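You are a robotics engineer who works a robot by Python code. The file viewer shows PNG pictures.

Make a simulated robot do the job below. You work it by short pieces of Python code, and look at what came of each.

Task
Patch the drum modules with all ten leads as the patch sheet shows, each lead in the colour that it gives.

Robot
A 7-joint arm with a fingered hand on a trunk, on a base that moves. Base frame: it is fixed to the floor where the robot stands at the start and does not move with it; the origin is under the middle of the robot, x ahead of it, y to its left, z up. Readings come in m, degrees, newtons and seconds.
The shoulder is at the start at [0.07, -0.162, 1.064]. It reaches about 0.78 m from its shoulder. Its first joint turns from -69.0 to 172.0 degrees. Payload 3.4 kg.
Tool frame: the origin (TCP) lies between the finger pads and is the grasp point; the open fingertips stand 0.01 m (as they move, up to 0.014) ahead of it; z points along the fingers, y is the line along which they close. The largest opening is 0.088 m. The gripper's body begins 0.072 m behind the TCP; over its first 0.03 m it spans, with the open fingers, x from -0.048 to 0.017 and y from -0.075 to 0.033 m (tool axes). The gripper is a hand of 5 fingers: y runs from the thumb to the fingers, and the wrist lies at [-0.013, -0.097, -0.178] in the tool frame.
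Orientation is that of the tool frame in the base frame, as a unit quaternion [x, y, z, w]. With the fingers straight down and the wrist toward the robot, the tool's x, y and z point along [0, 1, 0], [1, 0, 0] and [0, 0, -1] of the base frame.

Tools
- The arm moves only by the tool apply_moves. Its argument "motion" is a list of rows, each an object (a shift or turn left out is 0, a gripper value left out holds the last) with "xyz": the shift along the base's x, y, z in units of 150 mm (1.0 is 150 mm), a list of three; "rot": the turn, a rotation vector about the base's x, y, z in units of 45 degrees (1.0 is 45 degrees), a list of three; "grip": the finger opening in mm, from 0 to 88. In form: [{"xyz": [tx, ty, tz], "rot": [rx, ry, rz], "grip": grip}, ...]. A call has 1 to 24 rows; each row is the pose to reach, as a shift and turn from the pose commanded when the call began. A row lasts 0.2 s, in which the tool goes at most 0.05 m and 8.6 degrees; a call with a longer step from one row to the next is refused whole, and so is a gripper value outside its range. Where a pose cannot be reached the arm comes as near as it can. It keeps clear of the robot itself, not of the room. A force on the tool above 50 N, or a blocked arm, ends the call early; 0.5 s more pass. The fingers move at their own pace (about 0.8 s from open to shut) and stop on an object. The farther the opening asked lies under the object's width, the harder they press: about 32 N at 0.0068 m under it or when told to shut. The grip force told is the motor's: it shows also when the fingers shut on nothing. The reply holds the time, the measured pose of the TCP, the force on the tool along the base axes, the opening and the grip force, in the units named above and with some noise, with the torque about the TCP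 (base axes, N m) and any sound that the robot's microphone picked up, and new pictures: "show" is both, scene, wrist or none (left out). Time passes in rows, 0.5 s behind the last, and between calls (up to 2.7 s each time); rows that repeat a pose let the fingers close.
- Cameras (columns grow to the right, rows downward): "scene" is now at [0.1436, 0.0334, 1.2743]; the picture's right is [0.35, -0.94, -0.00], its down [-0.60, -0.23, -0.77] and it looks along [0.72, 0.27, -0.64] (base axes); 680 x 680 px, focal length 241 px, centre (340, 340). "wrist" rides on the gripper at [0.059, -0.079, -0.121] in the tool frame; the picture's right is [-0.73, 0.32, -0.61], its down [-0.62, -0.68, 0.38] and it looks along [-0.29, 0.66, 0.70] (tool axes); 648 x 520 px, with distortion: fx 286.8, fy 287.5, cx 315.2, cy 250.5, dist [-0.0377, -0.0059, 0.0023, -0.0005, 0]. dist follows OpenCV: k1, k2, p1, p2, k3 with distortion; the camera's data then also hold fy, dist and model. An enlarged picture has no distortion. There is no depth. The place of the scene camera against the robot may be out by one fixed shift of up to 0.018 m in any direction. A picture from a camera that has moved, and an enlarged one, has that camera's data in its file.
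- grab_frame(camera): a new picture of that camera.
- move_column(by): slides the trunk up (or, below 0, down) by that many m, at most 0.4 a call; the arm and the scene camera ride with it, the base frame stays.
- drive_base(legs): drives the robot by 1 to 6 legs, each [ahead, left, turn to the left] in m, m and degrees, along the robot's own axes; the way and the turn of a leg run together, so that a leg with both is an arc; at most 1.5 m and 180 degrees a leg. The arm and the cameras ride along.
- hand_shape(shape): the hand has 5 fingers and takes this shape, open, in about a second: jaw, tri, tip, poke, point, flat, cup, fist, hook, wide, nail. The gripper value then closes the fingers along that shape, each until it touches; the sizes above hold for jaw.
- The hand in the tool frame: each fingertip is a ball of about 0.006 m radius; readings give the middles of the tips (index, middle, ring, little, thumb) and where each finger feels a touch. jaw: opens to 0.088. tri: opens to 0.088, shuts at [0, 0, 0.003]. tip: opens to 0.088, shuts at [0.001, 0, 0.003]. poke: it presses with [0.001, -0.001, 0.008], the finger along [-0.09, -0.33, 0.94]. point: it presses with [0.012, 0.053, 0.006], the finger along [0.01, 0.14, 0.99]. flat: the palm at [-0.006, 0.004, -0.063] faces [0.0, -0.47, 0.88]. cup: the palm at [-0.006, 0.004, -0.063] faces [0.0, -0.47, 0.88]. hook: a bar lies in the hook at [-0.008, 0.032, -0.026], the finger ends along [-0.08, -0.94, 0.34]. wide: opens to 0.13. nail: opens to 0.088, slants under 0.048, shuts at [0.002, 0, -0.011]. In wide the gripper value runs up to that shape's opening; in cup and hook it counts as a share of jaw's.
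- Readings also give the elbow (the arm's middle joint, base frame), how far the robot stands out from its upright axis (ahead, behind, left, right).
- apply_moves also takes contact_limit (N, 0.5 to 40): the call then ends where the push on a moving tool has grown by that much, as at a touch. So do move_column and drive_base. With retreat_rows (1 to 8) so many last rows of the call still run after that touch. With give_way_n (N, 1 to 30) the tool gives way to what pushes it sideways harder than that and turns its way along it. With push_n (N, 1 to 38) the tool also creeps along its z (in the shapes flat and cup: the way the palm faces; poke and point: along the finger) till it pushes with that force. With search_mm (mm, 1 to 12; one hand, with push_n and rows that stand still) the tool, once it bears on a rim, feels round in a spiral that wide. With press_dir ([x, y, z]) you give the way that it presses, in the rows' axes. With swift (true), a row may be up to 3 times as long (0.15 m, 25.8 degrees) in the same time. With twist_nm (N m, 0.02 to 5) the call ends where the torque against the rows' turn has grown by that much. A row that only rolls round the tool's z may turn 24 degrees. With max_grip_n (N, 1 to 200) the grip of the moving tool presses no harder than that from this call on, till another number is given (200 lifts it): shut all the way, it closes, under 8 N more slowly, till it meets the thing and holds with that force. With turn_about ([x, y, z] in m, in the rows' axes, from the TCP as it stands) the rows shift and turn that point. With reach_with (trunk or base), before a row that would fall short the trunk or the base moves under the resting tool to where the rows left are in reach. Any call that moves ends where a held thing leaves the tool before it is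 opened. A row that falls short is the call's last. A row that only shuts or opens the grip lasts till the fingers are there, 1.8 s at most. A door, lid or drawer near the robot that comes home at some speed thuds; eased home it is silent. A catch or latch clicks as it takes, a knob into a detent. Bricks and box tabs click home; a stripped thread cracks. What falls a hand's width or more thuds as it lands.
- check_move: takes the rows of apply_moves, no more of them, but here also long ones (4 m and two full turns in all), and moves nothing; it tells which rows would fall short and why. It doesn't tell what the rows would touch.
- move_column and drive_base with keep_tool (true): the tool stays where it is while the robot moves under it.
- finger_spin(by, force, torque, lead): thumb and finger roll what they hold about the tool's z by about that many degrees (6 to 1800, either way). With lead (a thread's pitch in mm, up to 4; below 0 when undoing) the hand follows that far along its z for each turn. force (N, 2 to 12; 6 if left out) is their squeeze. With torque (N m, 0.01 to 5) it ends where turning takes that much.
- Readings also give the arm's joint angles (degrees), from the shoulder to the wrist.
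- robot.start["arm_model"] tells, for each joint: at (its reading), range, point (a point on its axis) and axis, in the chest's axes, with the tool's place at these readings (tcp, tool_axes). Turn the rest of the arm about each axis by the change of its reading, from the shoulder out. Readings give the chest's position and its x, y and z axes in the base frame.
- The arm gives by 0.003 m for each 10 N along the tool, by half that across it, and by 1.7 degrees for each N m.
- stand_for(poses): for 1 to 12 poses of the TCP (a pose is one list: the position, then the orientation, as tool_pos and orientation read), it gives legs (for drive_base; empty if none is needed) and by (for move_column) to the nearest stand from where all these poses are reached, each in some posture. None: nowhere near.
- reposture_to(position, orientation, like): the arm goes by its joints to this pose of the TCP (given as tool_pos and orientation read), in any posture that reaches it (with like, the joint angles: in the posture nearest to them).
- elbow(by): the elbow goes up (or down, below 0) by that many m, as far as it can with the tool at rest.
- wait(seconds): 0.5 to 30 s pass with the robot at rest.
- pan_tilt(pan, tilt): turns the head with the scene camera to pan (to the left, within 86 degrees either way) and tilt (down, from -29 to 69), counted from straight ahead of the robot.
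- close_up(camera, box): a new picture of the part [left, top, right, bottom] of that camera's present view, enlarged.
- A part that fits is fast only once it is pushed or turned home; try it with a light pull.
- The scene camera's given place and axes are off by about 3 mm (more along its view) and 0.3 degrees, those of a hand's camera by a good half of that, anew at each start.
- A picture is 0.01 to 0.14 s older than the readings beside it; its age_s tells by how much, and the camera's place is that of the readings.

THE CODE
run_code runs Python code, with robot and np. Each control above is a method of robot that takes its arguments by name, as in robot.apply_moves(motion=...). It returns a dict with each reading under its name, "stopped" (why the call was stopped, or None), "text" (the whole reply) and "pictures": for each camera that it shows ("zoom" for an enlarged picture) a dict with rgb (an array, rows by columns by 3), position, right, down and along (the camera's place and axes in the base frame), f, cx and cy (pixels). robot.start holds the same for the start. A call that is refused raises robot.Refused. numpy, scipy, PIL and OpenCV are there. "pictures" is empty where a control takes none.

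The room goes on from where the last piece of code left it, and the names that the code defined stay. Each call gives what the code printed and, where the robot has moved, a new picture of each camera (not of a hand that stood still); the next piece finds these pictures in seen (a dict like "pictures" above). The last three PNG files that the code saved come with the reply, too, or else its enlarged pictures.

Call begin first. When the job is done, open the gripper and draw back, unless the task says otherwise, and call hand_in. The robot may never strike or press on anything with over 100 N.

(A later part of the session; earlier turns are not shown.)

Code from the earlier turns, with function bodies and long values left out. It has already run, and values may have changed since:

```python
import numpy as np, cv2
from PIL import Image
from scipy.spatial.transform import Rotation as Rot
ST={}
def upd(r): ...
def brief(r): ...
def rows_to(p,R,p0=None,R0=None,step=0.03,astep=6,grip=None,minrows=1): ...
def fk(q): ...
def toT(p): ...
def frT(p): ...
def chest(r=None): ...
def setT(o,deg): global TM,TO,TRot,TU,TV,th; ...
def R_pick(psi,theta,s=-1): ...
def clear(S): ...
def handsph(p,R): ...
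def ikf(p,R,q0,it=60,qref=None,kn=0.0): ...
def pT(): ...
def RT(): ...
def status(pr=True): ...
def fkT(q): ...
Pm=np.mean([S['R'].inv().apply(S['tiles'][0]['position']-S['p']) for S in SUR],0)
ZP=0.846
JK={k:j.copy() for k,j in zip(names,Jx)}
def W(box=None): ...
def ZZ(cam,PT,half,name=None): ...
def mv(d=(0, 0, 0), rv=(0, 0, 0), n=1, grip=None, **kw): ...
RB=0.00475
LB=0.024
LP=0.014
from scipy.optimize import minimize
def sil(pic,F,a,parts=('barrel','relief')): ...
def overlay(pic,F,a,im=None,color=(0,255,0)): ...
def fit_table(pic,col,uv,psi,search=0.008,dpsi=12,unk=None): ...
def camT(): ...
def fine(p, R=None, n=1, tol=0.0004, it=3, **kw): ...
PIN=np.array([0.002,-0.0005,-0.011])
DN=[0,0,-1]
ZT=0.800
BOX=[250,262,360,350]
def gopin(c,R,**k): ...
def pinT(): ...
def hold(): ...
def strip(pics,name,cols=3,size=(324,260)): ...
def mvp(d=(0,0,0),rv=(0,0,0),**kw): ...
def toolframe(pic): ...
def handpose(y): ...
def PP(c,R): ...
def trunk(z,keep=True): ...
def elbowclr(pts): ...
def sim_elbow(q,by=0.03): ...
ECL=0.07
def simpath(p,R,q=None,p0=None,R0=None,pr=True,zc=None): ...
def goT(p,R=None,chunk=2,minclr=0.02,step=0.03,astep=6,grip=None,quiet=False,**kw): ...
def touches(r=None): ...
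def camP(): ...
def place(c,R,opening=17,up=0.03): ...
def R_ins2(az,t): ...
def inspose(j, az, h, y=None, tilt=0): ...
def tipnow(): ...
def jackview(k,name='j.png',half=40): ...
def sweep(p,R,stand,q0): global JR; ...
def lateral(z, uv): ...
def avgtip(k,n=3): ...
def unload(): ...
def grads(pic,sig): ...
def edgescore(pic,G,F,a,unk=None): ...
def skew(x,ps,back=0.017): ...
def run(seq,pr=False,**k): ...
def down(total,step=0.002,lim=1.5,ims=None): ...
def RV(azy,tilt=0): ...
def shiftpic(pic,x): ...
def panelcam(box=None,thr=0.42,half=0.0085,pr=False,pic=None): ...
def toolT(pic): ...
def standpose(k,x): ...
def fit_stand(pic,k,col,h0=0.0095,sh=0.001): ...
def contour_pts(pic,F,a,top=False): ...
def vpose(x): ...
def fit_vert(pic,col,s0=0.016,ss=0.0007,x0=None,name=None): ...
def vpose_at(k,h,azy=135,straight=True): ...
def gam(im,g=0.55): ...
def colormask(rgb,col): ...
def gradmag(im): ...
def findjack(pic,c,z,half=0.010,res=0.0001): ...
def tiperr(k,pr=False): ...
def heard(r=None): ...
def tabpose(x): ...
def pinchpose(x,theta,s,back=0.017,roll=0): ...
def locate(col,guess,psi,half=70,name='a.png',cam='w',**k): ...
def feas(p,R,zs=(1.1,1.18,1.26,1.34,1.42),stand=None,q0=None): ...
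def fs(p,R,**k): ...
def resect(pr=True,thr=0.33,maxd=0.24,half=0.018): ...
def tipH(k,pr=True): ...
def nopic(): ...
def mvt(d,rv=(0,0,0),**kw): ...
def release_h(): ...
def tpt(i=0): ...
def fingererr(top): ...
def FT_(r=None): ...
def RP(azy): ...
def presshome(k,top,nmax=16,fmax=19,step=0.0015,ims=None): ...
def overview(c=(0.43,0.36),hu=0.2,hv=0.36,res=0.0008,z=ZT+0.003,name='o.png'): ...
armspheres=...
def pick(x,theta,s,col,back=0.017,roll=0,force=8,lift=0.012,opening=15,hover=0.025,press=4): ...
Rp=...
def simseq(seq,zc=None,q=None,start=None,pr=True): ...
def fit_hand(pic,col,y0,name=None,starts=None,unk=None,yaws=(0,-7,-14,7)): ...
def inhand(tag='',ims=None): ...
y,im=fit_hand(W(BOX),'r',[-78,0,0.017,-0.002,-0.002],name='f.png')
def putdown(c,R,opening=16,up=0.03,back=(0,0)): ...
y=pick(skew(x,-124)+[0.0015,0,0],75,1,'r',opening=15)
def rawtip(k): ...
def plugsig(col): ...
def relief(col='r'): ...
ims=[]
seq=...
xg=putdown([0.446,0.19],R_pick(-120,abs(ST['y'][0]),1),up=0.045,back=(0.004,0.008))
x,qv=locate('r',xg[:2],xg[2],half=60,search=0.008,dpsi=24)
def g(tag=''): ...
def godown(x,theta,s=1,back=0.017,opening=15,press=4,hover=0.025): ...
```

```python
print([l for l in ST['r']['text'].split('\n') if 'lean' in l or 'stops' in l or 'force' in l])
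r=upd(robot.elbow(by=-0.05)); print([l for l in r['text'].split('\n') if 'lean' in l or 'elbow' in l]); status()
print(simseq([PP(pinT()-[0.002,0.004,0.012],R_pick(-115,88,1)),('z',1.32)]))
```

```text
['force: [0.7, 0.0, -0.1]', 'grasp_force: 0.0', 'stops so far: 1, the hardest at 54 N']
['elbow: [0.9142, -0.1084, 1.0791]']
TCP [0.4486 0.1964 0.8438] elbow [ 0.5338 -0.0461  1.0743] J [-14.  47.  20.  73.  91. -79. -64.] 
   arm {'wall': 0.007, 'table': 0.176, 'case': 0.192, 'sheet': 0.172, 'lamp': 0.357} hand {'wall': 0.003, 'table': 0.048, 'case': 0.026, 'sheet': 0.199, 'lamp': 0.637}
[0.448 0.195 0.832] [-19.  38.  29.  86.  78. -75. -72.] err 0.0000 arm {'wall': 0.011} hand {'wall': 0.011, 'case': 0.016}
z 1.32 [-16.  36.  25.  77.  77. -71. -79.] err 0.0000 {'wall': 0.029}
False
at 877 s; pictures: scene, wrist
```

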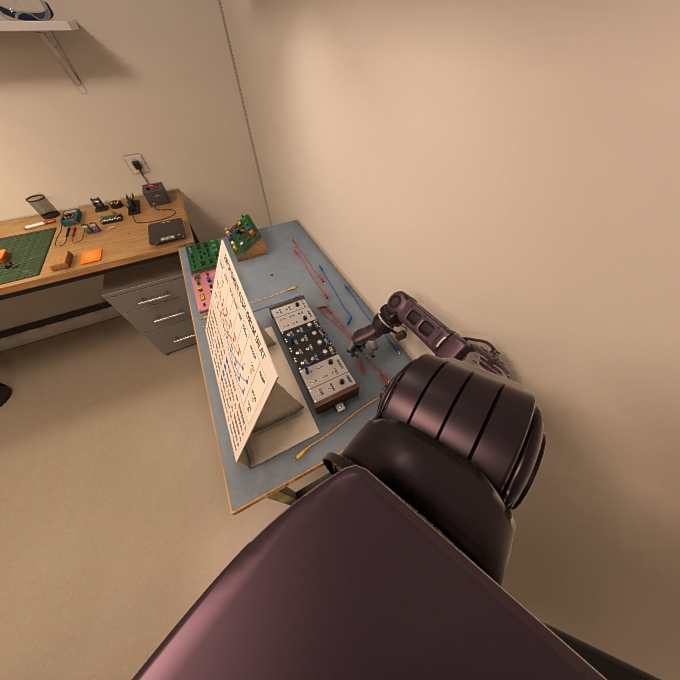

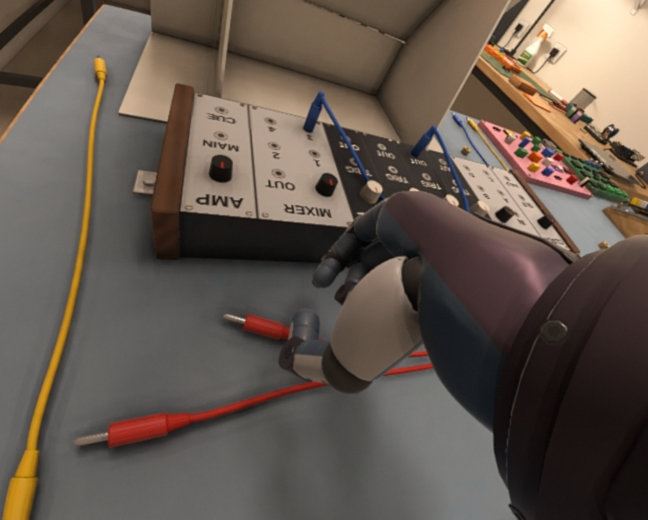

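```python
run([PP(pinT()-[0.004,0.004,0.012],R_pick(-115,92,1)),('e',-0.03)],minclr=0.002,step=0.01,astep=4); MINC=0.0105
run([('z',1.32)])
pp,Rp=godown(skew(x,-112),88); ims=[W(BOX)]
r=mv(grip=0,n=6,max_grip_n=5,push_n=4,press_dir=DN); g('5N')
r=mv(grip=0,n=6,max_grip_n=11,push_n=3,press_dir=DN); g('11N'); ims.append(W(BOX))
rv=(R_pick(-112,76,1)*Rp.inv()).as_rotvec(degrees=True); assert simseq([PP(pinT(),R_pick(-112,76,1))])
r=mvp([0,0,0],rv,n=6,push_n=2.5,press_dir=DN); g('tilt'); ims.append(W(BOX)); status()
r=mv([0,0,0.008],n=2); g('lift')
for i in range(2): r=mv(n=5); g('wait')
y,im=fit_hand(W(BOX),'r',[-76,0,0.017,-0.002,-0.002],yaws=(0,-6)); ST['y']=y; print(y,ST['off'],ST['q']); strip(ims+[im],'s.png',cols=4)
```

```text
TCP [0.4464 0.1973 0.8325] elbow [ 0.4908 -0.0984  1.0273] J [-17.  31.  35.  89.  70. -78. -75.] 
   arm {'wall': 0.043, 'table': 0.162, 'case': 0.164, 'sheet': 0.172, 'lamp': 0.357} hand {'wall': 0.033, 'table': 0.036, 'case': 0.015, 'sheet': 0.189, 'lamp': 0.634}
TCP [0.4459 0.1976 0.8324] elbow [ 0.4771 -0.091   1.0575] J [-14.  29.  33.  81.  68. -75. -82.] 
   arm {'wall': 0.048, 'table': 0.176, 'case': 0.17, 'sheet': 0.181, 'lamp': 0.321} hand {'wall': 0.034, 'table': 0.036, 'case': 0.015, 'sheet': 0.189, 'lamp': 0.634}
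TCP [0.4459 0.1976 0.8324] elbow [ 0.4771 -0.091   1.0575] J [-14.  29.  33.  81.  68. -75. -82.] 
   arm {'wall': 0.048, 'table': 0.176, 'case': 0.17, 'sheet': 0.181, 'lamp': 0.321} hand {'wall': 0.034, 'table': 0.036, 'case': 0.015, 'sheet': 0.189, 'lamp': 0.634}
TCP [0.4479 0.1899 0.8195] elbow [ 0.488  -0.0764  1.0683] J [-13.  33.  28.  74.  73. -75. -85.] 
   arm {'wall': 0.039, 'table': 0.166, 'case': 0.17, 'sheet': 0.181, 'lamp': 0.318} hand {'wall': 0.026, 'table': 0.024, 'case': 0.008, 'sheet': 0.191, 'lamp': 0.648}
down: err mm [ 0.  -0.2  0. ] F [-0.6, 0.1, 3.6]
5N w 6.2 N 5.2 Fz 5.7 tips [  3.    7.6 -10.4] [  2.4 -10.8 -12.4] t [ 4.8  6.  -8.6] [ 2.2 -7.1 -9.9]
11N w 5.7 N 10.6 Fz 3.2 tips [  3.1   5.9 -10.4] [  2.4 -10.8 -12.4] t [ 3.   4.5 -9.5] [  1.7  -7.1 -10.9]
[0.447 0.184 0.793] [ -3.  39.  15.  53.  82. -78. -88.] err 0.0000 arm {'wall': 0.024} hand {'wall': 0.012, 'table': -0.002, 'case': 0.007}
tilt w 5.6 N 11.6 Fz 1.6 tips [  3.1   5.9 -10.4] [  1.6  -9.3 -12.4] t [  2.6   3.5 -10.8] [  1.9  -5.7 -11.1]
TCP [0.4464 0.183  0.7942] elbow [ 0.4879 -0.0253  1.0819] J [ -4.  39.  16.  54.  82. -78. -88.] 
   arm {'wall': 0.026, 'table': 0.132, 'case': 0.158, 'sheet': 0.169, 'lamp': 0.319} hand {'wall': 0.013, 'table': -0.002, 'case': 0.007, 'sheet': 0.192, 'lamp': 0.681}
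lift w 5.1 N 11.1 Fz 0.0 tips [  3.2   7.2 -10.5] [  1.6  -9.3 -12.4] t [  3.3   2.5 -10.5] [  1.3  -5.7 -10.6]
wait w 5.1 N 11.0 Fz 0.7 tips [  3.2   7.2 -10.5] [  1.6  -9.3 -12.4] t [  4.    2.5 -11.6] [  2.5  -6.7 -11.1]
wait w 5.0 N 10.6 Fz -0.1 tips [  2.7   6.8 -11. ] [  1.6  -9.3 -12.4] t [  2.5   3.5 -10.6] [  2.7  -5.6 -11.1]
[-88.7474  -8.2997   0.0146  -0.0024  -0.0006] [-0.0001  0.0001  0.0031] 153.68848051734895
at 897 s; pictures: scene, wrist, s.png
```

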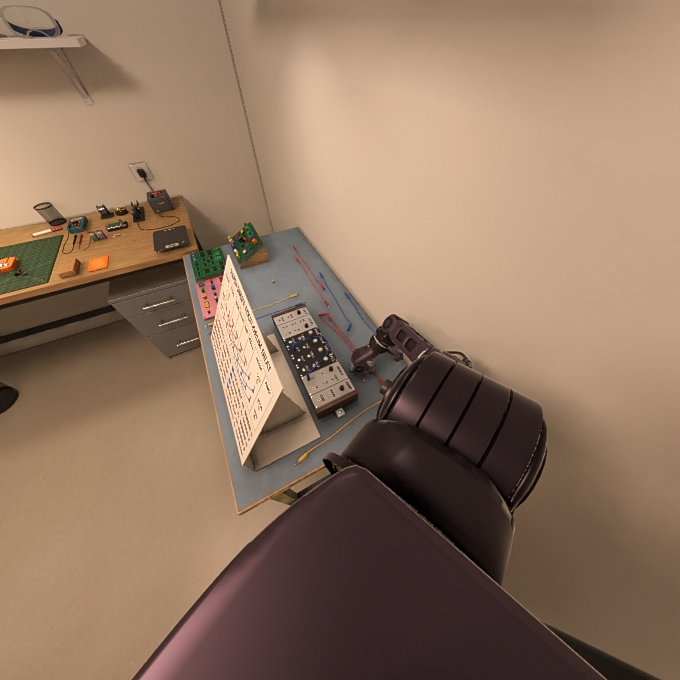

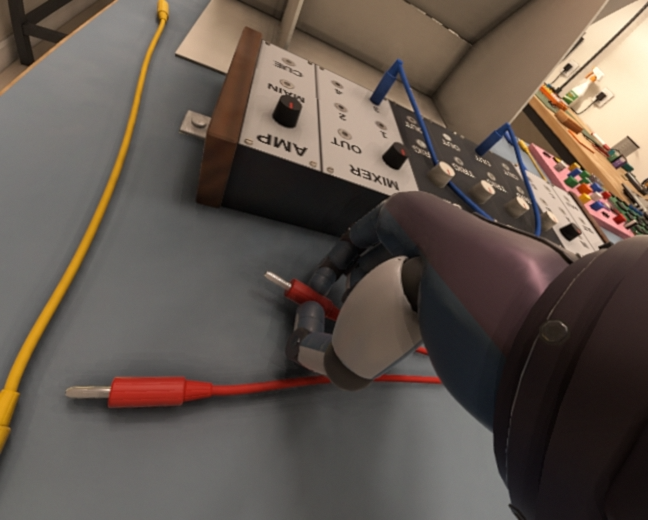

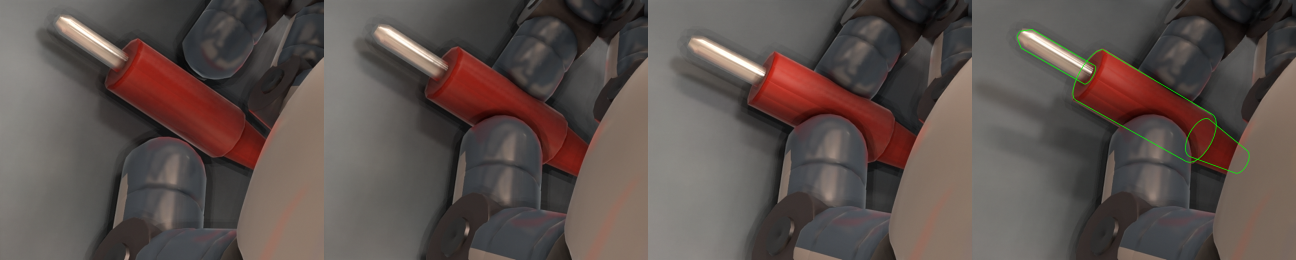

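```python
def vpick(x,col,s=1,back=0.0205,force=11,lift=0.012,opening=15,theta=89,fit=True):
    pp,Rp=godown(x,theta,s,back=back,opening=opening); ims=[W(BOX)]
    r=mv(grip=0,n=6,max_grip_n=5,push_n=4,press_dir=DN)
    r=mv(grip=0,n=6,max_grip_n=force,push_n=3,press_dir=DN); ims.append(W(BOX))
    r=mv([0,0,lift],n=2); g('lift'); ST['col']=col; ST['y']=np.array([-s*89,-s*3,back,-s*0.0027,-0.001])
    if r['stopped'] or r['grip_width']<0.001: strip(ims,'pick.png'); raise RuntimeError('lost')
    if fit:
        y,im=fit_hand(W(BOX),col,ST['y'],yaws=(0,-6*s)); ST['y']=y; ims.append(im); print('in hand',(y*[1,1,1000,1000,1000]).round(1),'off',(ST['off']*1000).round(1),round(ST['q']))
    else: ims.append(W(BOX))
    ST['ims']=ims; strip(ims,'pick.png')
xg=putdown([0.449,0.19],R_pick(-112,89,1),up=0.035,back=(0.003,0.012)); status()
x,qv=locate('r',xg[:2],xg[2],half=60,search=0.004,dpsi=12)
vpick(skew(x,x[2]+4,0.0205),'r')
```

```text
TCP [0.4505 0.1933 0.8087] elbow [ 0.488  -0.0748  1.0677] J [-13.  33.  26.  72.  73. -73. -87.] 
   arm {'wall': 0.038, 'table': 0.156, 'case': 0.165, 'sheet': 0.182, 'lamp': 0.319} hand {'wall': 0.026, 'table': 0.013, 'case': 0.008, 'sheet': 0.193, 'lamp': 0.657}
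TCP [0.4515 0.204  0.8304] elbow [ 0.5134 -0.0667  1.0915] J [-15.  40.  20.  74.  81. -68. -83.] 
   arm {'wall': 0.028, 'table': 0.176, 'case': 0.186, 'sheet': 0.189, 'lamp': 0.318} hand {'wall': 0.025, 'table': 0.034, 'case': 0.016, 'sheet': 0.194, 'lamp': 0.636}
plug [   0.4464    0.1751 -107.7206] fit 0.92 157
TCP [0.4541 0.1973 0.8199] elbow [ 0.5218 -0.0501  1.1026] J [-13.  44.  12.  68.  89. -68. -93.] 
   arm {'wall': 0.021, 'table': 0.164, 'case': 0.183, 'sheet': 0.188, 'lamp': 0.318} hand {'wall': 0.017, 'table': 0.024, 'case': 0.012, 'sheet': 0.196, 'lamp': 0.648}
down: err mm [0.9 1.  0. ] F [-1.5, 0.4, 6.8]
lift w 5.6 N 11.1 Fz -0.7 tips [  4.6   7.4 -11.5] [  2.6 -10.3 -12.9] t [  3.5   4.7 -10.6] [  2.1  -5.3 -10.9]
in hand [-86.5  -7.1  20.9  -1.2  -0.8] off [-0.2 -0.   2.5] 155
at 916 s; pictures: scene, wrist, a.png, pick.png
```

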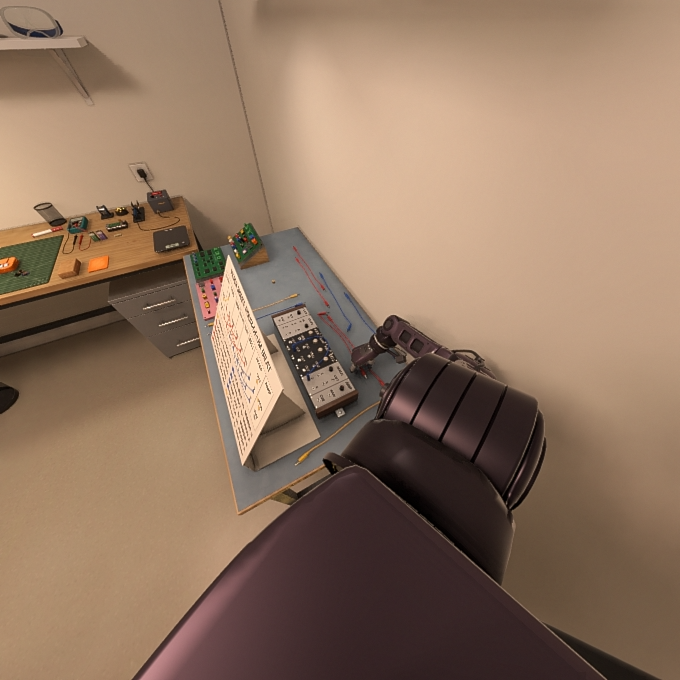

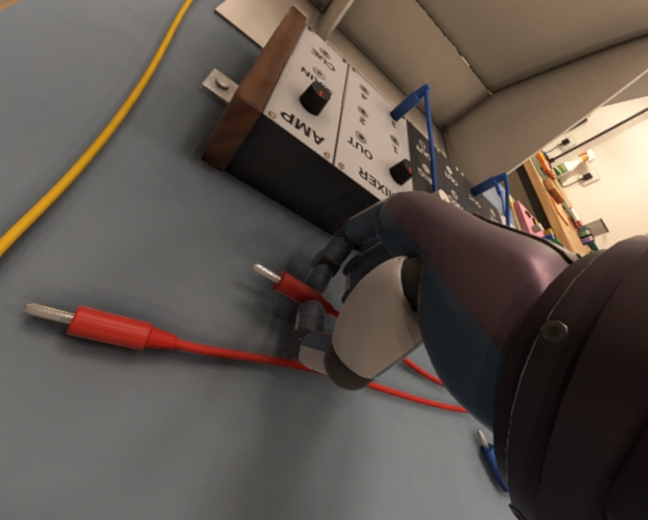

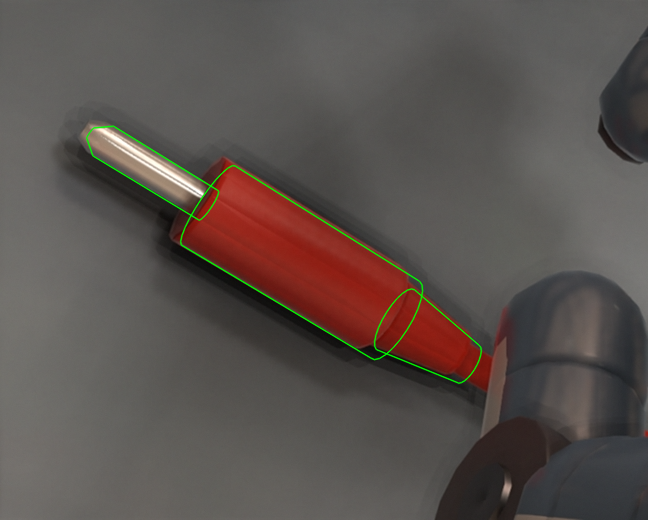

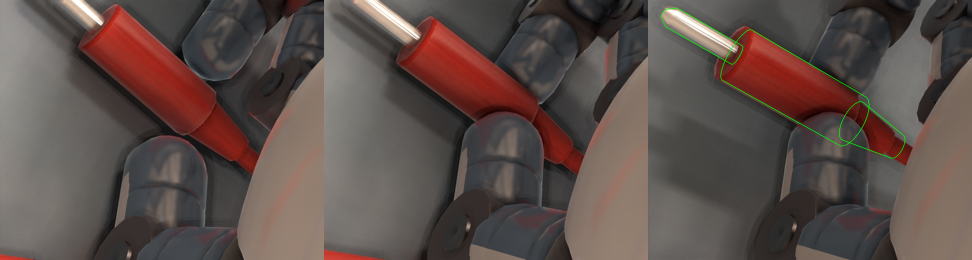

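```python
def colormask(rgb,col):
    f=cv2.GaussianBlur(rgb.astype('float32'),(0,0),0.8)+1; R_,G_,B_=f[...,0],f[...,1],f[...,2]
    if col=='b': x=(B_-G_)/(B_+G_+6); return np.clip((x-0.085)/0.05,0,1)*np.clip(((B_-R_)/(B_+R_)-0.06)/0.05,0,1)
    if col=='r': x=(R_-G_)/(R_+G_+6); return np.clip((x-0.17)/0.10,0,1)*np.clip(((R_-G_)-(G_-B_)*1.5-8)/10,0,1)
    if col=='y': x=(G_-B_)/(G_+B_); return np.clip((x-0.25)/0.15,0,1)*np.clip((G_/R_-0.5)/0.1,0,1)
def inspose2(j,az,h,lean=6,y=None):
    y=ST['y'] if y is None else y; F,a=handpose(y); p,R=inspose(j,az,h,y)
    c=R.apply(Pm-(F+a*LP)); c[2]=0; c/=np.linalg.norm(c); R=Rot.from_rotvec(np.cross(c,[0,0,1.])*lean,degrees=True)*R
    return np.array([j[0],j[1],ZP+h])-R.apply(F+a*LP),R
ims=[]; inhand('0',ims)
p,R=inspose2(JK['KT'],113,-0.005); print(handsph(p,R)[-1],fs(p,R,zs=(1.1,1.15,1.2,1.26)))
seq=[PP([0.45,0.20,0.84],R_pick(-103,98,1)),PP([0.435,0.23,0.885],R_pick(-98,118,1)),PP([0.38,0.30,0.92],R_pick(-85,140,1)),('z',1.17),PP([0.325,0.38,0.93],R_pick(-70,160,1)),inspose2(JK['KT'],113,0.042)]
print(simseq(seq+[(p,R)])); strip(ims,'s.png',cols=1,size=(486,390))
```

```text
0 hand [-93.1 -12.3  21.7  -2.3  -0.1] q 161 grip 0.0056 11.1
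[0.4281 0.3048 0.8083 0.019 ]     0    -1    -6   -26
[0.45  0.204 0.829] [-14.  33.  28.  76.  74. -73. -96.] err 0.0000 arm {'wall': 0.02} hand {'wall': 0.023, 'table': 0.021, 'case': 0.009}
[0.435 0.237 0.876] [ -13.   23.   39.   90.   67.  -74. -108.] err 0.0000 arm {'wall': 0.043} hand {'case': 0.017}
[0.379 0.31  0.914] [  -5.   22.   35.   87.   74.  -68. -132.] err 0.0000 arm {} hand {}
z 1.17 [  -3.   31.   39.  109.   73.  -80. -104.] err 0.0000 {'table': 0.054}
[0.321 0.39  0.928] [  13.   30.   30.   88.   84.  -74. -137.] err 0.0000 arm {'table': 0.047, 'case': 0.047} hand {}
[0.309 0.397 0.925] [  15.   21.   36.   77.   98.  -74. -160.] err 0.0000 arm {'table': 0.036, 'case': 0.013} hand {'case': 0.013}
[0.309 0.397 0.878] [  16.   20.   37.   67.  100.  -76. -171.] err 0.0000 arm {'table': 0.035, 'case': -0.006} hand {'table': -0.011, 'case': 0.005}
False
at 916 s; pictures: s.png
```

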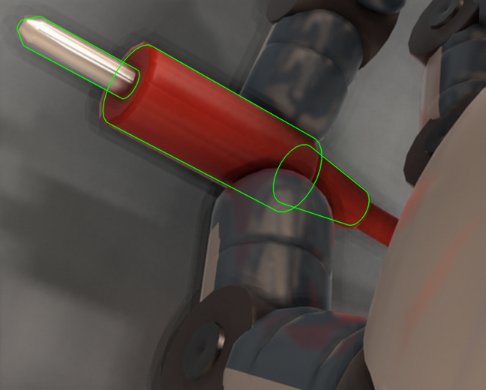

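```python
def tpick(x,col,theta=76,back=0.017,force=5,lift=0.012,opening=15,s=1):
    pp,Rp=godown(x,theta,s,back=back,opening=opening); ims=[W(BOX)]
    r=mv(grip=0,n=7,max_grip_n=force,push_n=4,press_dir=DN); g('shut'); ims.append(W(BOX))
    r=mv([0,0,lift],n=2); g('lift'); ST['col']=col; ST['y']=np.array([-s*(theta-3),0,back,-s*0.002,-0.001])
    if r['stopped'] or r['grip_width']<0.001: strip(ims,'pick.png'); raise RuntimeError('lost')
    y,im=fit_hand(W(BOX),col,ST['y'],yaws=(0,-6*s)); ST['y']=y; ims.append(im); print('in hand',(y*[1,1,1000,1000,1000]).round(1),'off',(ST['off']*1000).round(1),round(ST['q']))
    ST['ims']=ims; strip(ims,'pick.png')
run([('e',-0.02)],minclr=0.005)
xg=putdown([0.447,0.19],R_pick(-110,89,1),up=0.03,back=(0.0,0.012)); status()
x,qv=locate('r',xg[:2],xg[2],half=60,search=0.004,dpsi=12)
pp,Rp=pinchpose(x,76,1); S=handsph(pp+[0,0,0.02],Rp); print('knuckle u',(S[:19,0]-S[:19,3]).min().round(4),simseq([('e',-0.02),(pp+[0,0,0.025],Rp),(pp,Rp)]))
```

```text
TCP [0.4542 0.1989 0.8046] elbow [ 0.4958 -0.0492  1.0821] J [ -9.  38.  20.  64.  80. -74. -96.] 
   arm {'wall': 0.031, 'table': 0.151, 'case': 0.168, 'sheet': 0.178, 'lamp': 0.317} hand {'wall': 0.017, 'table': 0.009, 'case': 0.011, 'sheet': 0.196, 'lamp': 0.663}
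TCP [0.4478 0.1908 0.8094] elbow [ 0.5017 -0.0721  1.0814] J [-15.  37.  20.  71.  81. -68. -88.] 
   arm {'wall': 0.035, 'table': 0.153, 'case': 0.167, 'sheet': 0.185, 'lamp': 0.318} hand {'wall': 0.025, 'table': 0.013, 'case': 0.005, 'sheet': 0.19, 'lamp': 0.658}
TCP [0.4461 0.2006 0.8246] elbow [ 0.5123 -0.065   1.0913] J [-15.  40.  18.  73.  83. -68. -85.] 
   arm {'wall': 0.031, 'table': 0.17, 'case': 0.18, 'sheet': 0.188, 'lamp': 0.317} hand {'wall': 0.027, 'table': 0.029, 'case': 0.009, 'sheet': 0.189, 'lamp': 0.643}
plug [   0.4433    0.1654 -105.7286] fit 0.97 170
e -0.02 [-11.  32.  28.  73.  72. -77. -87.] err 0.0000 {}
[0.447 0.181 0.82 ] [ -5.  42.  13.  59.  85. -81. -87.] err 0.0000 arm {'wall': 0.026} hand {'wall': 0.014, 'table': 0.024, 'case': 0.008}
[0.447 0.181 0.795] [ -1.  41.  10.  50.  83. -80. -93.] err 0.0000 arm {'wall': 0.026} hand {'wall': 0.014, 'table': -0.001, 'case': 0.006}
knuckle u 0.4031 True
at 923 s; pictures: scene, wrist, a.png
```

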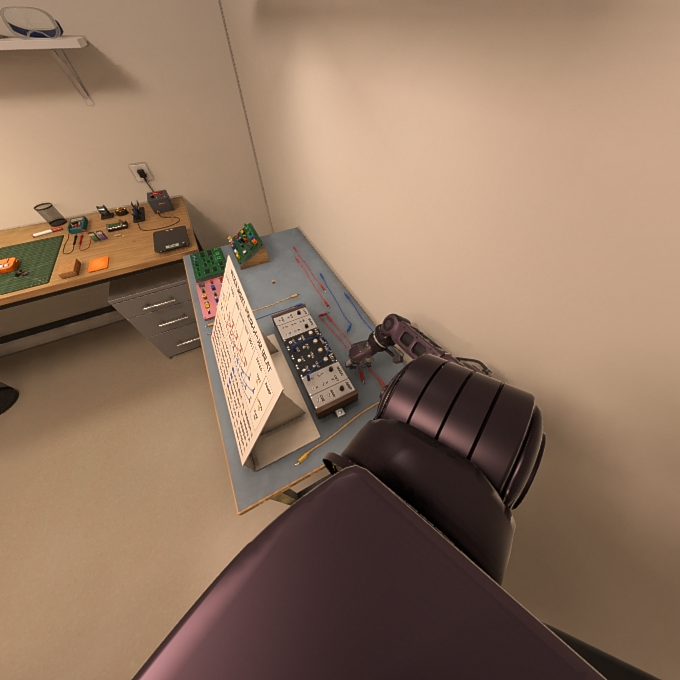

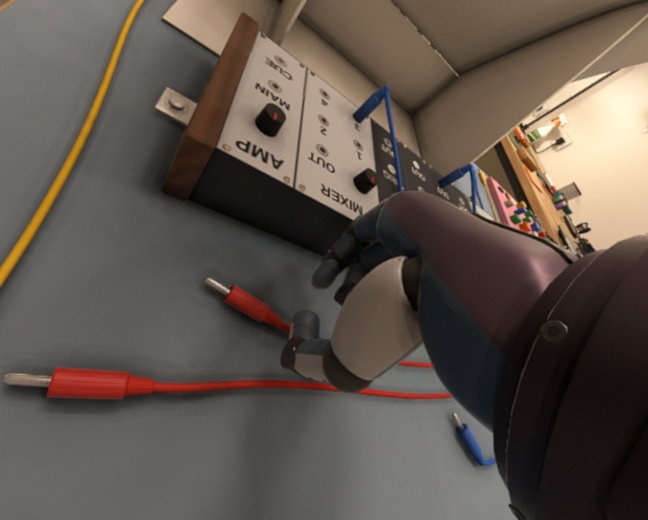

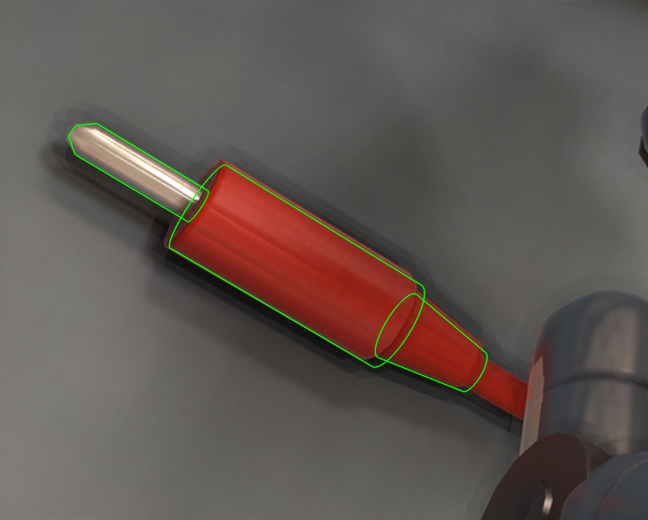

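```python
a=ZZ('w',[x[0]+0.003,x[1]+0.01,ZT+RB],54); G=grads(a,1.5); L0=(LP,LB,RB)
def fcal(p):
    global LP,LB,RB
    LP,LB,RB=L0[0]+p[3]*0.0003,L0[1]+p[4]*0.0003,L0[2]+p[5]*0.00008
    return -edgescore(a,G,*tabpose(x+p[:3]*[0.0003,0.0003,0.7]))
best=None
for s0 in ([0,0,0,0,0,0],[-0.4,-1.3,0,-1.3,0,0],[-0.4,-1.3,0,-1.3,-1,1],[-0.4,-1.3,0,-2,1,0]):
    o=minimize(fcal,np.array(s0,float),method='Nelder-Mead',options=dict(initial_simplex=np.array(s0)+np.vstack([np.zeros(6),0.7*np.eye(6)]),xatol=0.02,fatol=0.02,maxfev=1500))
    fcal(o.x); print(round(o.fun,1),o.x.round(2),LP,LB,RB)
    if best is None or o.fun<best.fun: best=o
fcal(best.x); xb=x+best.x[:3]*[0.0003,0.0003,0.7]; Image.fromarray(cv2.resize(overlay(dict(a,rgb=gam(a['rgb'],0.7)),*tabpose(xb)),(972,780))).save('a.png'); print(LP,LB,RB)
```

```text
-177.4 [-0.02 -0.2   0.07 -0.14 -1.96  1.43] 0.013957277682468476 0.023411420551062784 0.0048642271553468236
-189.0 [-0.54 -2.09  0.   -2.13 -1.49  1.09] 0.013361546567918948 0.023554491304158216 0.004837211781198625
-195.3 [-0.59 -2.22  0.53 -2.44 -1.7   2.79] 0.013268379503824281 0.023489124242991245 0.004973459255717004
-189.0 [-0.55 -2.15  0.01 -2.17 -1.39  1.01] 0.013349738471140165 0.02358283186439783 0.0048310640957884635
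0.013268379503824281 0.023489124242991245 0.004973459255717004
at 923 s; pictures: a.png
```

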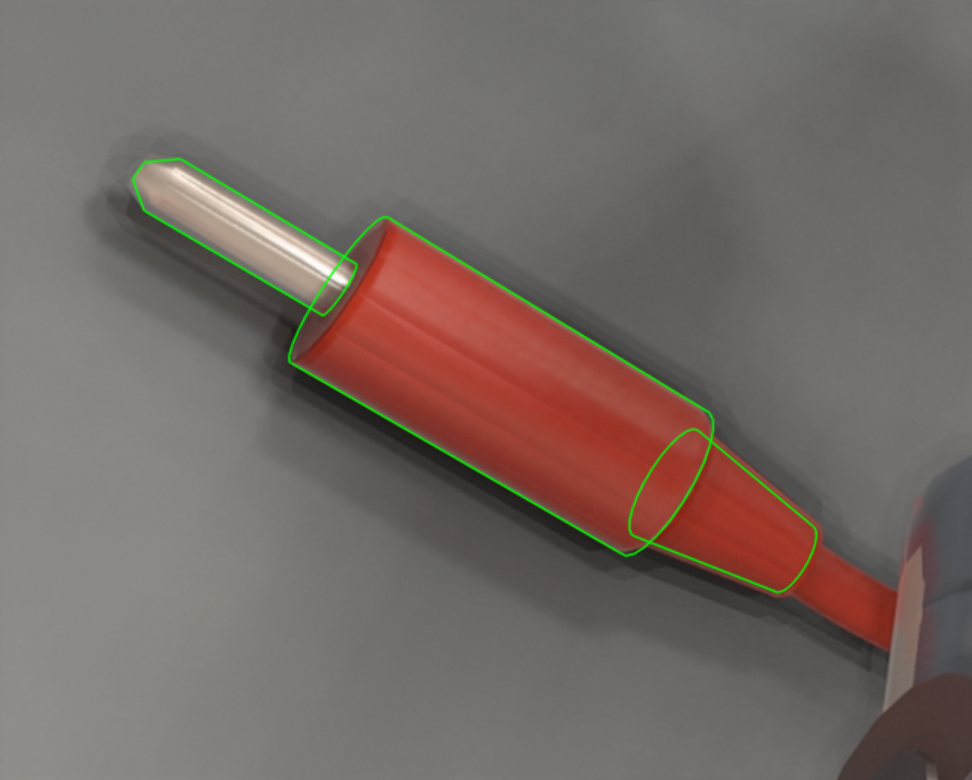

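```python
def calib(col,g_,ps,half):
    global LP,LB,RB
    LP,LB,RB=0.0136,0.0237,0.00485
    x1,_=locate(col,g_,ps,half=half,name=None); a=ZZ('w',[x1[0]-0.008*np.cos(np.radians(ps)),x1[1]-0.008*np.sin(np.radians(ps)),ZT+RB],half); G=grads(a,1.5); L0=(LP,LB,RB)
    def f(p):
        global LP,LB,RB
        LP,LB,RB=L0[0]+p[3]*0.0003,L0[1]+p[4]*0.0003,L0[2]+p[5]*0.00008
        return -edgescore(a,G,*tabpose(x1+p[:3]*[0.0003,0.0003,0.7]))
    best=min((minimize(f,np.array(s0,float),method='Nelder-Mead',options=dict(initial_simplex=np.array(s0)+np.vstack([np.zeros(6),0.7*np.eye(6)]),xatol=0.02,fatol=0.02,maxfev=1200)) for s0 in ([0]*6,[0,0,0,-1,-1,1],[0,0,0,1,1,0])),key=lambda o:o.fun)
    f(best.x); print(col,round(best.fun),LP,LB,RB); return overlay(dict(a,rgb=gam(a['rgb'],0.7)),*tabpose(x1+best.x[:3]*[0.0003,0.0003,0.7]))
ims=[calib('r',[0.493,0.11],-86,95)]
try: ims.append(calib('b',[0.502,0.373],-138,54))
except Exception as e: print(e)
strip(ims,'s.png',cols=2,size=(648,520))
```

```text
plug [  0.4942   0.1086 -85.1073] fit 0.99 192
r -191 0.013690284726681344 0.023668553999979275 0.004885616637965979
plug [   0.4988    0.3708 -136.3239] fit 0.89 148
b -152 0.012936172208798613 0.023250349369709773 0.0049036024152657315
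at 923 s; pictures: s.png
```

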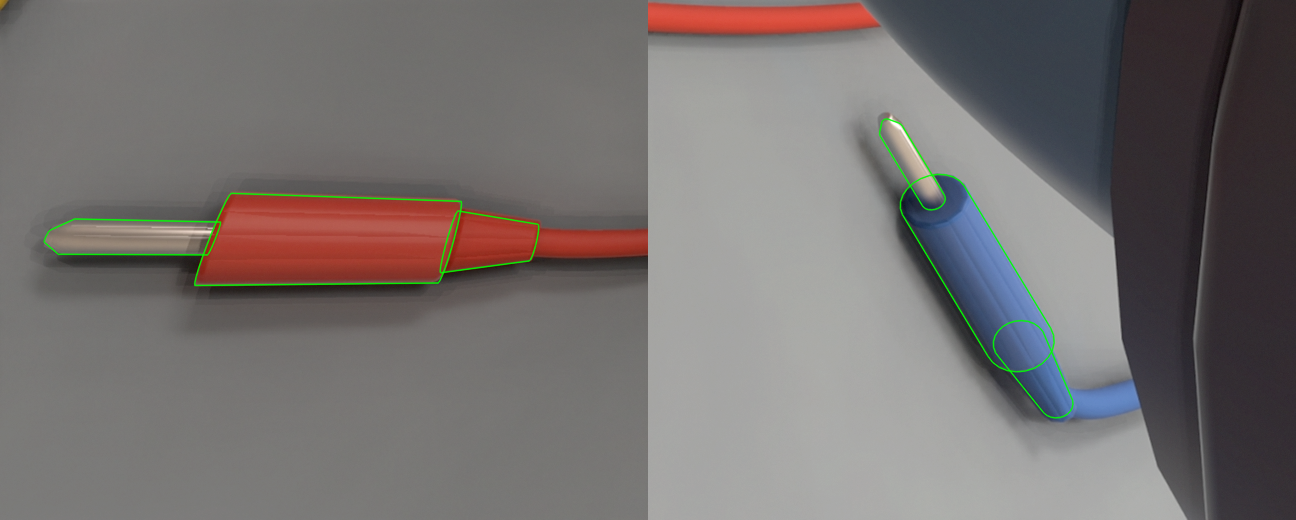

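```python
LP,LB,RB=0.0136,0.0236,0.0049
x,qv=locate('r',x[:2],x[2],half=60,search=0.0,dpsi=0,name=None)
run([('e',-0.02)],minclr=0.005)
tpick(skew(x,x[2]+2),'r',theta=75,force=5.5)
c=pinT()
seq=[PP([c[0]+0.001,c[1]+0.012,0.84],R_pick(-103,82,1)),PP([0.44,c[1]+0.04,0.875],R_pick(-100,95,1)),PP([0.41,0.27,0.905],R_pick(-92,112,1)),PP([0.36,0.33,0.92],R_pick(-80,132,1)),('z',1.2),PP([0.325,0.38,0.92],R_pick(-70,152,1)),inspose(JK['KT'],113,0.022)]
print(simseq(seq))
```

```text
plug [   0.4431    0.1647 -105.3612] fit 0.96 191
TCP [0.4456 0.2005 0.8247] elbow [ 0.4945 -0.0669  1.0767] J [-12.  36.  24.  72.  76. -74. -86.] 
   arm {'wall': 0.038, 'table': 0.169, 'case': 0.174, 'sheet': 0.182, 'lamp': 0.317} hand {'wall': 0.027, 'table': 0.029, 'case': 0.009, 'sheet': 0.188, 'lamp': 0.643}
TCP [0.4476 0.1809 0.82  ] elbow [ 0.5064 -0.0195  1.101 ] J [ -4.  44.   8.  57.  88. -81. -89.] 
   arm {'wall': 0.025, 'table': 0.156, 'case': 0.179, 'sheet': 0.176, 'lamp': 0.317} hand {'wall': 0.014, 'table': 0.024, 'case': 0.008, 'sheet': 0.191, 'lamp': 0.656}
down: err mm [-3.2 -0.2 -0.2] F [1.1, -0.2, 3.5]
shut w 6.0 N 4.9 Fz 5.5 tips [  2.4   6.8 -10.7] [  1.8 -11.5 -11.6] t [ 1.2  5.6 -8.8] [ 2.  -7.8 -9.7]
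lift w 4.7 N 3.0 Fz 0.4 tips [ 3.1  7.7 -9.3] [  1.6 -11.3 -11. ] t [ 2.8  3.1 -9. ] [ 2.1 -6.3 -9.8]
in hand [-70.6  -0.1  16.6  -2.7  -1.5] off [-0.7 -0.2  1.9] 167
[0.446 0.192 0.829] [ -9.  45.  11.  65.  88. -76. -89.] err 0.0000 arm {'wall': 0.007} hand {'wall': 0.019, 'table': 0.021, 'case': 0.004}
[0.44  0.223 0.864] [-11.  39.  24.  78.  77. -77. -90.] err 0.0000 arm {'wall': 0.022} hand {'wall': 0.026, 'case': 0.016}
[0.41  0.276 0.896] [  -5.   33.   28.   84.   70.  -77. -102.] err 0.0000 arm {'wall': 0.044} hand {}
[0.358 0.339 0.913] [   3.   30.   24.   78.   74.  -71. -125.] err 0.0000 arm {} hand {}
z 1.2 [   4.   37.   28.   96.   75.  -80. -105.] err 0.0000 {}
[0.321 0.39  0.917] [  12.   32.   25.   83.   83.  -74. -135.] err 0.0000 arm {} hand {}
[0.31  0.394 0.896] [  13.   28.   27.   76.   89.  -73. -152.] err 0.0000 arm {'case': 0.054} hand {}
False
at 934 s; pictures: scene, wrist, pick.png
```

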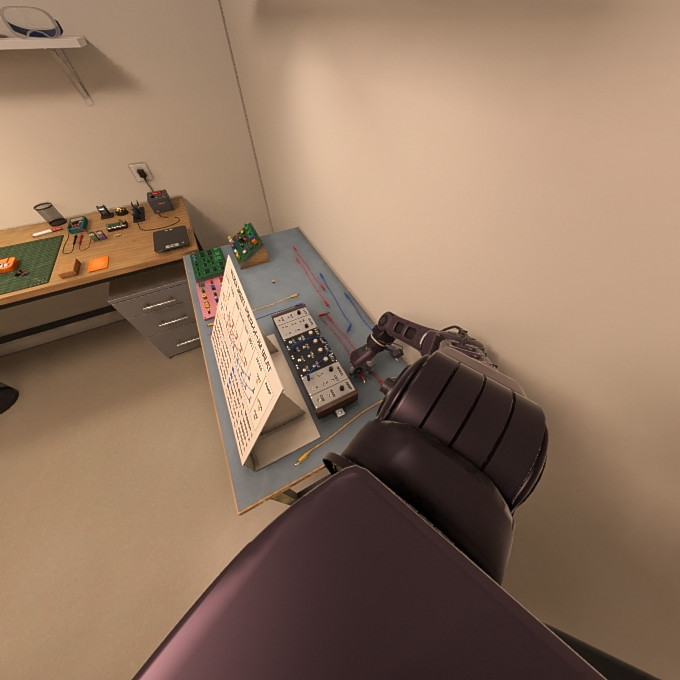

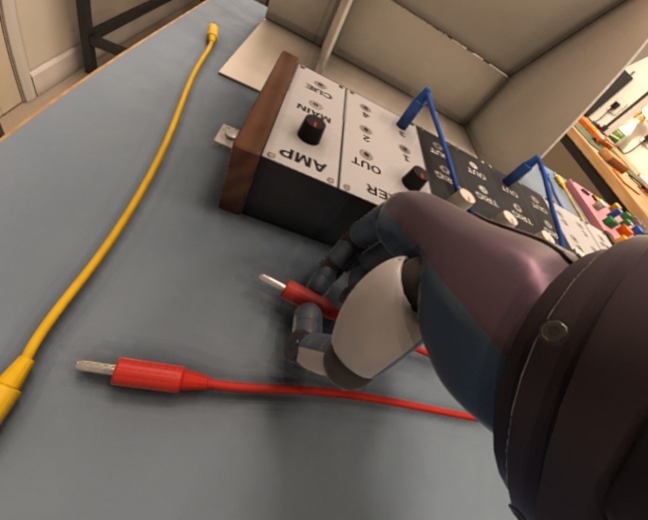

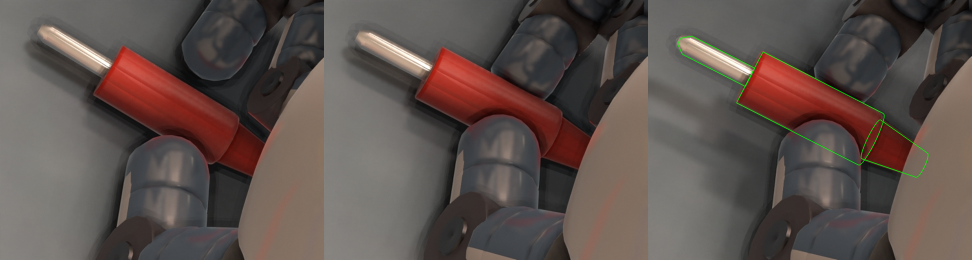

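```python
seq[0]=PP([c[0]+0.001,c[1]+0.012,0.832],R_pick(-105,86,1)); seq[1]=PP([0.441,c[1]+0.045,0.872],R_pick(-102,98,1))
ims=[]
run(seq[:2],step=0.015,astep=5,minclr=0.008); inhand('1',ims)
run(seq[2:4],step=0.02,astep=5); inhand('2',ims)
if abs(ST['y'][0])<82:
    run(seq[4:6],step=0.02,astep=5); inhand('3',ims)
strip(ims,'s.png')
```

```text
[0.446 0.193 0.821] [-12.  44.  12.  68.  88. -70. -89.] err 0.0000 arm {'wall': 0.004} hand {'wall': 0.02, 'table': 0.017, 'case': 0.003}
Traceback (most recent call last):
  File "code180", line 3, in <module>
    run(seq[:2],step=0.015,astep=5,minclr=0.008); inhand('1',ims)
    ~~~^^^^^^^^^^^^^^^^^^^^^^^^^^^^^^^^^^^^^^^^^
  File "code112", line 24, in run
    if not simseq(seq,pr=pr): raise RuntimeError('path check failed')
                              ^^^^^^^^^^^^^^^^^^^^^^^^^^^^^^^^^^^^^^^
RuntimeError: path check failed
at 934 s; pictures: none, as the robot has not moved
```

```python
def simpath(p,R,q=None,p0=None,R0=None,pr=True,zc=None):
    C,c=chest(); c=c.copy()
    if zc is not None: c[2]=zc
    q=np.array(ST['r']['joint angles']) if q is None else q
    p0=pT() if p0 is None else np.array(p0); R0=RT() if R0 is None else R0
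    rv=(R*R0.inv()).as_rotvec(); worst={}; wh={}; emax=0; L=max(np.linalg.norm(np.array(p)-p0)/0.03,np.degrees(np.linalg.norm(rv))/6,1e-3); t=0; i=0
    ec=elbowclr(toT(fk(q)[2]@C.T+c))
    while t<1:
        near=ec<0.04; t=min(1,t+(0.35 if near else 1)/L); i+=1
        pi=p0+(np.array(p)-p0)*t; Ri=Rot.from_rotvec(rv*t)*R0
        q,e,ea=ikf(C.T@(frT(pi)-c),C.T@(TRot*Ri).as_matrix(),q); emax=max(emax,e,np.radians(ea)*0.1)
        pts=toT(fk(q)[2]@C.T+c)
        for k,v in clear(armspheres(pts)).items(): worst[k]=min(worst.get(k,9),v)
        for k,v in clear(handsph(pi,Ri)).items(): wh[k]=min(wh.get(k,9),v)
        worst['j6']=min(worst.get('j6',9),round(-q[5]/100,2)+0.0); ec=elbowclr(pts)
        if (near or i%2==0) and ec<ECL: q=sim_elbow(q); ec=elbowclr(toT(fk(q)[2]@C.T+c))
    if pr: print('sim',q.round(),emax,worst,wh)
    return q,worst,wh,emax
def goT(p,R=None,chunk=2,minclr=0.006,step=0.03,astep=6,grip=None,quiet=False,**kw):
    R=RT() if R is None else R
    for it in range(120):
        ec=elbowclr(fkT(ST['r']['joint angles'])[2]); near=ec<0.04
        rows=rows_to(frT(p),TRot*R,step=min(step,0.011) if near else step,astep=min(astep,3) if near else astep,grip=grip)
        ch=1 if near or ec<0.055 else chunk*2 if ec>0.11 else chunk
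        last=len(rows)<=ch
        r=upd(robot.apply_moves(motion=rows[:ch],**kw))
        a,h=status(False); bad=r['stopped'] or 'out of reach' in r['text'] or 'leant' in r['text']
        if not bad and elbowclr(fkT(r['joint angles'])[2])<ECL and r['joint angles'][5]>-78.5 and (not last or near or h['table']>0.03 and h['case']>0.03):
            r=upd(robot.elbow(by=-0.03)); a,h=status(False); bad=r['stopped'] or 'leant' in r['text']
        if bad or min(a.values())<minclr:
            print('HALT');brief(r);status(); raise RuntimeError('halt')
        if last: break
    if not quiet: status()
    return r
seq[0]=PP([c[0]+0.001,c[1]+0.008,0.828],R_pick(-105,86,1))
print(simseq(seq[:2])); ims=[]
run(seq[:2],step=0.015,astep=5); inhand('1',ims)
run(seq[2:4],step=0.02,astep=5); inhand('2',ims)
if abs(ST['y'][0])<82:
    run(seq[4:6],step=0.02,astep=5); inhand('3',ims)
strip(ims,'s.png')
```

```text
[0.446 0.189 0.817] [-11.  38.  20.  68.  79. -76. -91.] err 0.0000 arm {'wall': 0.021} hand {'wall': 0.018, 'table': 0.011, 'case': 0.003}
[0.441 0.228 0.861] [-11.  36.  27.  79.  73. -77. -91.] err 0.0000 arm {'wall': 0.035} hand {'wall': 0.026, 'table': 0.029, 'case': 0.008}
True
TCP [0.4411 0.2273 0.8613] elbow [ 0.5022 -0.0635  1.0835] J [-12.  37.  25.  80.  75. -74. -90.] 
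   arm {'wall': 0.041, 'table': 0.204, 'case': 0.192, 'sheet': 0.185, 'lamp': 0.317} hand {'wall': 0.037, 'table': 0.065, 'case': 0.029, 'sheet': 0.181, 'lamp': 0.605}
1 hand [-78.4  -2.4  16.7  -3.8  -1.1] q 172 grip 0.0045 2.9
TCP [0.3574 0.34   0.9128] elbow [ 0.4497 -0.0155  1.0641] J [   2.   31.   22.   78.   76.  -68. -125.] 
   arm {'wall': 0.097, 'table': 0.197, 'case': 0.165, 'sheet': 0.153, 'lamp': 0.316} hand {'wall': 0.098, 'table': 0.113, 'case': 0.067, 'sheet': 0.103, 'lamp': 0.592}
2 hand [-87.4  -4.8  16.2  -4.4  -1.1] q 193 grip 0.0045 2.9
at 953 s; pictures: scene, wrist, s.png
```

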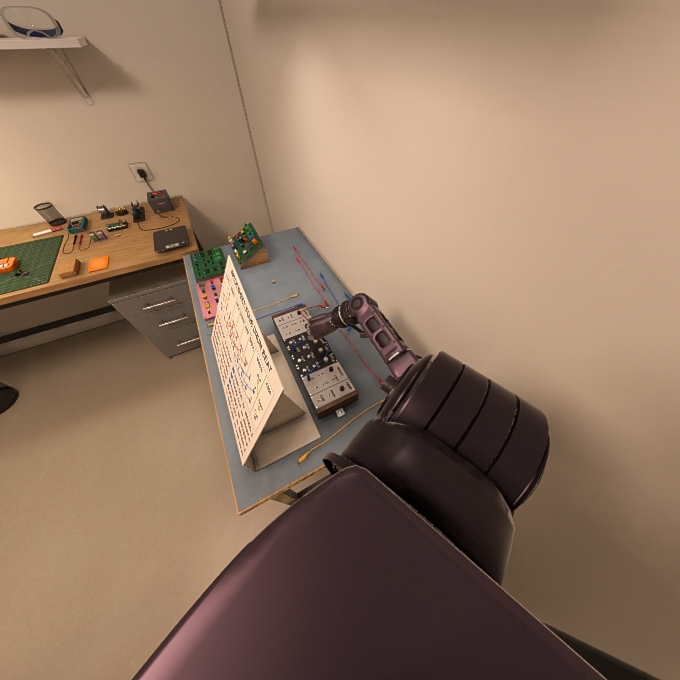

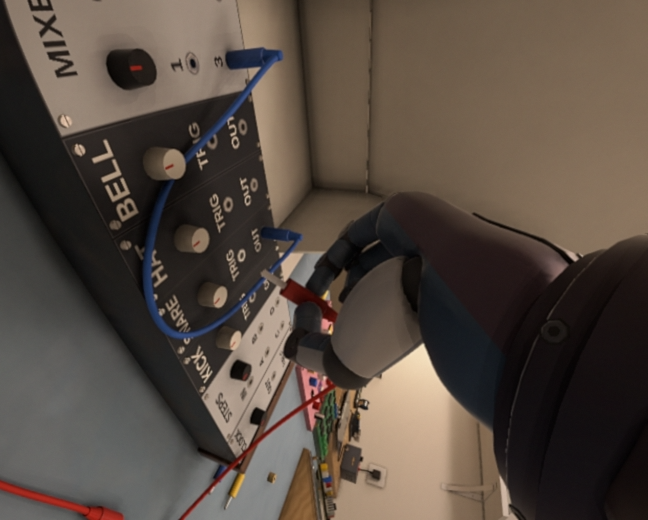

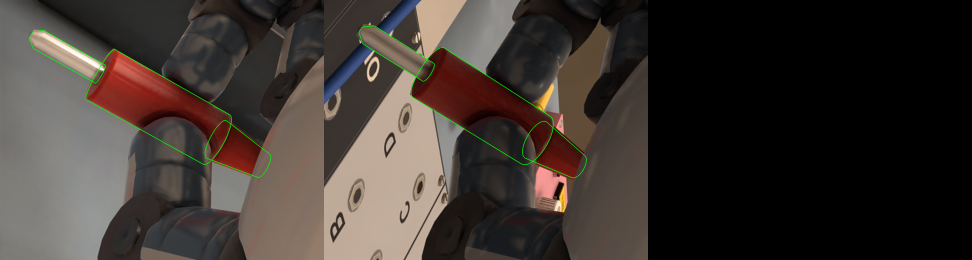

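```python
a=ZZ('h',[0.45,0.52,0.82],40); b=W([120,360,340,520]); Image.fromarray(np.hstack([cv2.resize(gam(a['rgb'],0.8),(520,520)),gam(b['rgb'],0.7)])).save('a.png')
```

```text
at 953 s; pictures: a.png
```

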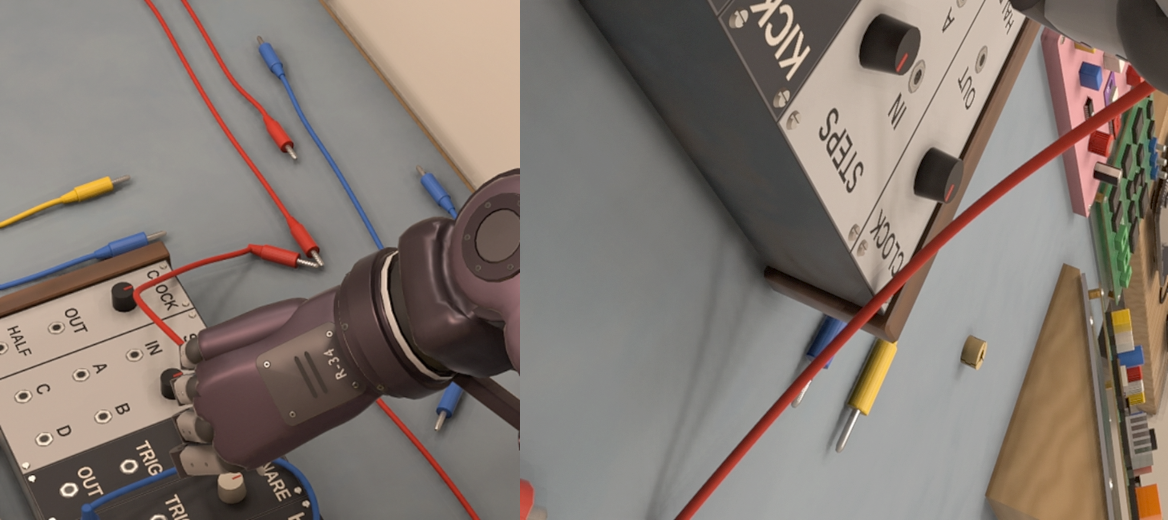

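```python
def leanpose(j,az,h,pitch=157,y=None):
    y=ST['y'] if y is None else y; F,a=handpose(y); R=R_pick(az-180,pitch,1)
    # roll so that the plug lies in the vertical plane of the azimuth
    hz=np.array([np.cos(np.radians(az)),np.sin(np.radians(az)),0]); sd=np.cross([0,0,1],hz); aw=R.apply(a)
    R=Rot.from_rotvec(hz*-np.arctan2(aw@sd,-aw[2]))*R
    return np.array([j[0],j[1],ZP+h])-R.apply(F+a*LP),R
p,R=leanpose(JK['KT'],120,0.0); print(R.apply(handpose(ST['y'])[1]),handsph(p,R)[-1],fs(p,R,zs=(1.1,1.15,1.2,1.26)))
run([('z',1.17),leanpose(JK['KT'],120,0.04)],step=0.02,astep=5); inhand()
run([leanpose(JK['KT'],120,0.012)],step=0.015,astep=5)
inhand(); e,dv,side,a=tipH('KT'); z=jackview('KT',half=54)
```

```text
[ 0.1735 -0.3005 -0.9379] [0.4502 0.3204 0.8584 0.019 ]    12    15    10    -5
TCP [0.3573 0.3402 0.9134] elbow [0.4898 0.0056 0.9487] J [  4.  41.  26. 100.  78. -80. -99.] 
   arm {'wall': 0.057, 'table': 0.081, 'case': 0.102, 'sheet': 0.141, 'lamp': 0.463} hand {'wall': 0.098, 'table': 0.113, 'case': 0.067, 'sheet': 0.103, 'lamp': 0.592}
TCP [0.3057 0.3996 0.9142] elbow [0.4719 0.0521 0.9639] J [  17.   43.   11.   72.  107.  -71. -145.] 
   arm {'wall': 0.075, 'table': 0.096, 'case': 0.081, 'sheet': 0.132, 'lamp': 0.465} hand {'wall': 0.095, 'table': 0.081, 'case': 0.057, 'sheet': 0.069, 'lamp': 0.657}
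 hand [-87.2  -1.   16.3  -4.7  -1.1] q 190 grip 0.0043 2.7
TCP [0.3051 0.4003 0.8835] elbow [0.4707 0.0488 0.9633] J [  16.   43.    7.   70.  107.  -68. -152.] 
   arm {'wall': 0.076, 'table': 0.095, 'case': 0.076, 'sheet': 0.132, 'lamp': 0.463} hand {'wall': 0.1, 'table': 0.056, 'case': 0.034, 'sheet': 0.068, 'lamp': 0.681}
 hand [-86.   -1.6  16.4  -4.7  -1.1] q 194 grip 0.0043 3.0
resect [('HALF', 0.42), ('COUT', 0.5), ('IN', 0.46), ('C', 0.46), ('D', 0.49), ('KO', 0.36), ('ST', 0.37), ('HO', 0.61), ('BO', 0.6)] shift [ 2.2  3.  -0.4] [-0.25  0.24  0.94] res [ 2.5 58.6  1.1  0.6  1.2  1.  52.3  2.1  0.4]
tipH [-0.3  0.5  9.9] depth 0.5 side -0.4 n 9 axis [  9.7 -16.1]
at 961 s; pictures: scene, wrist, j.png
```

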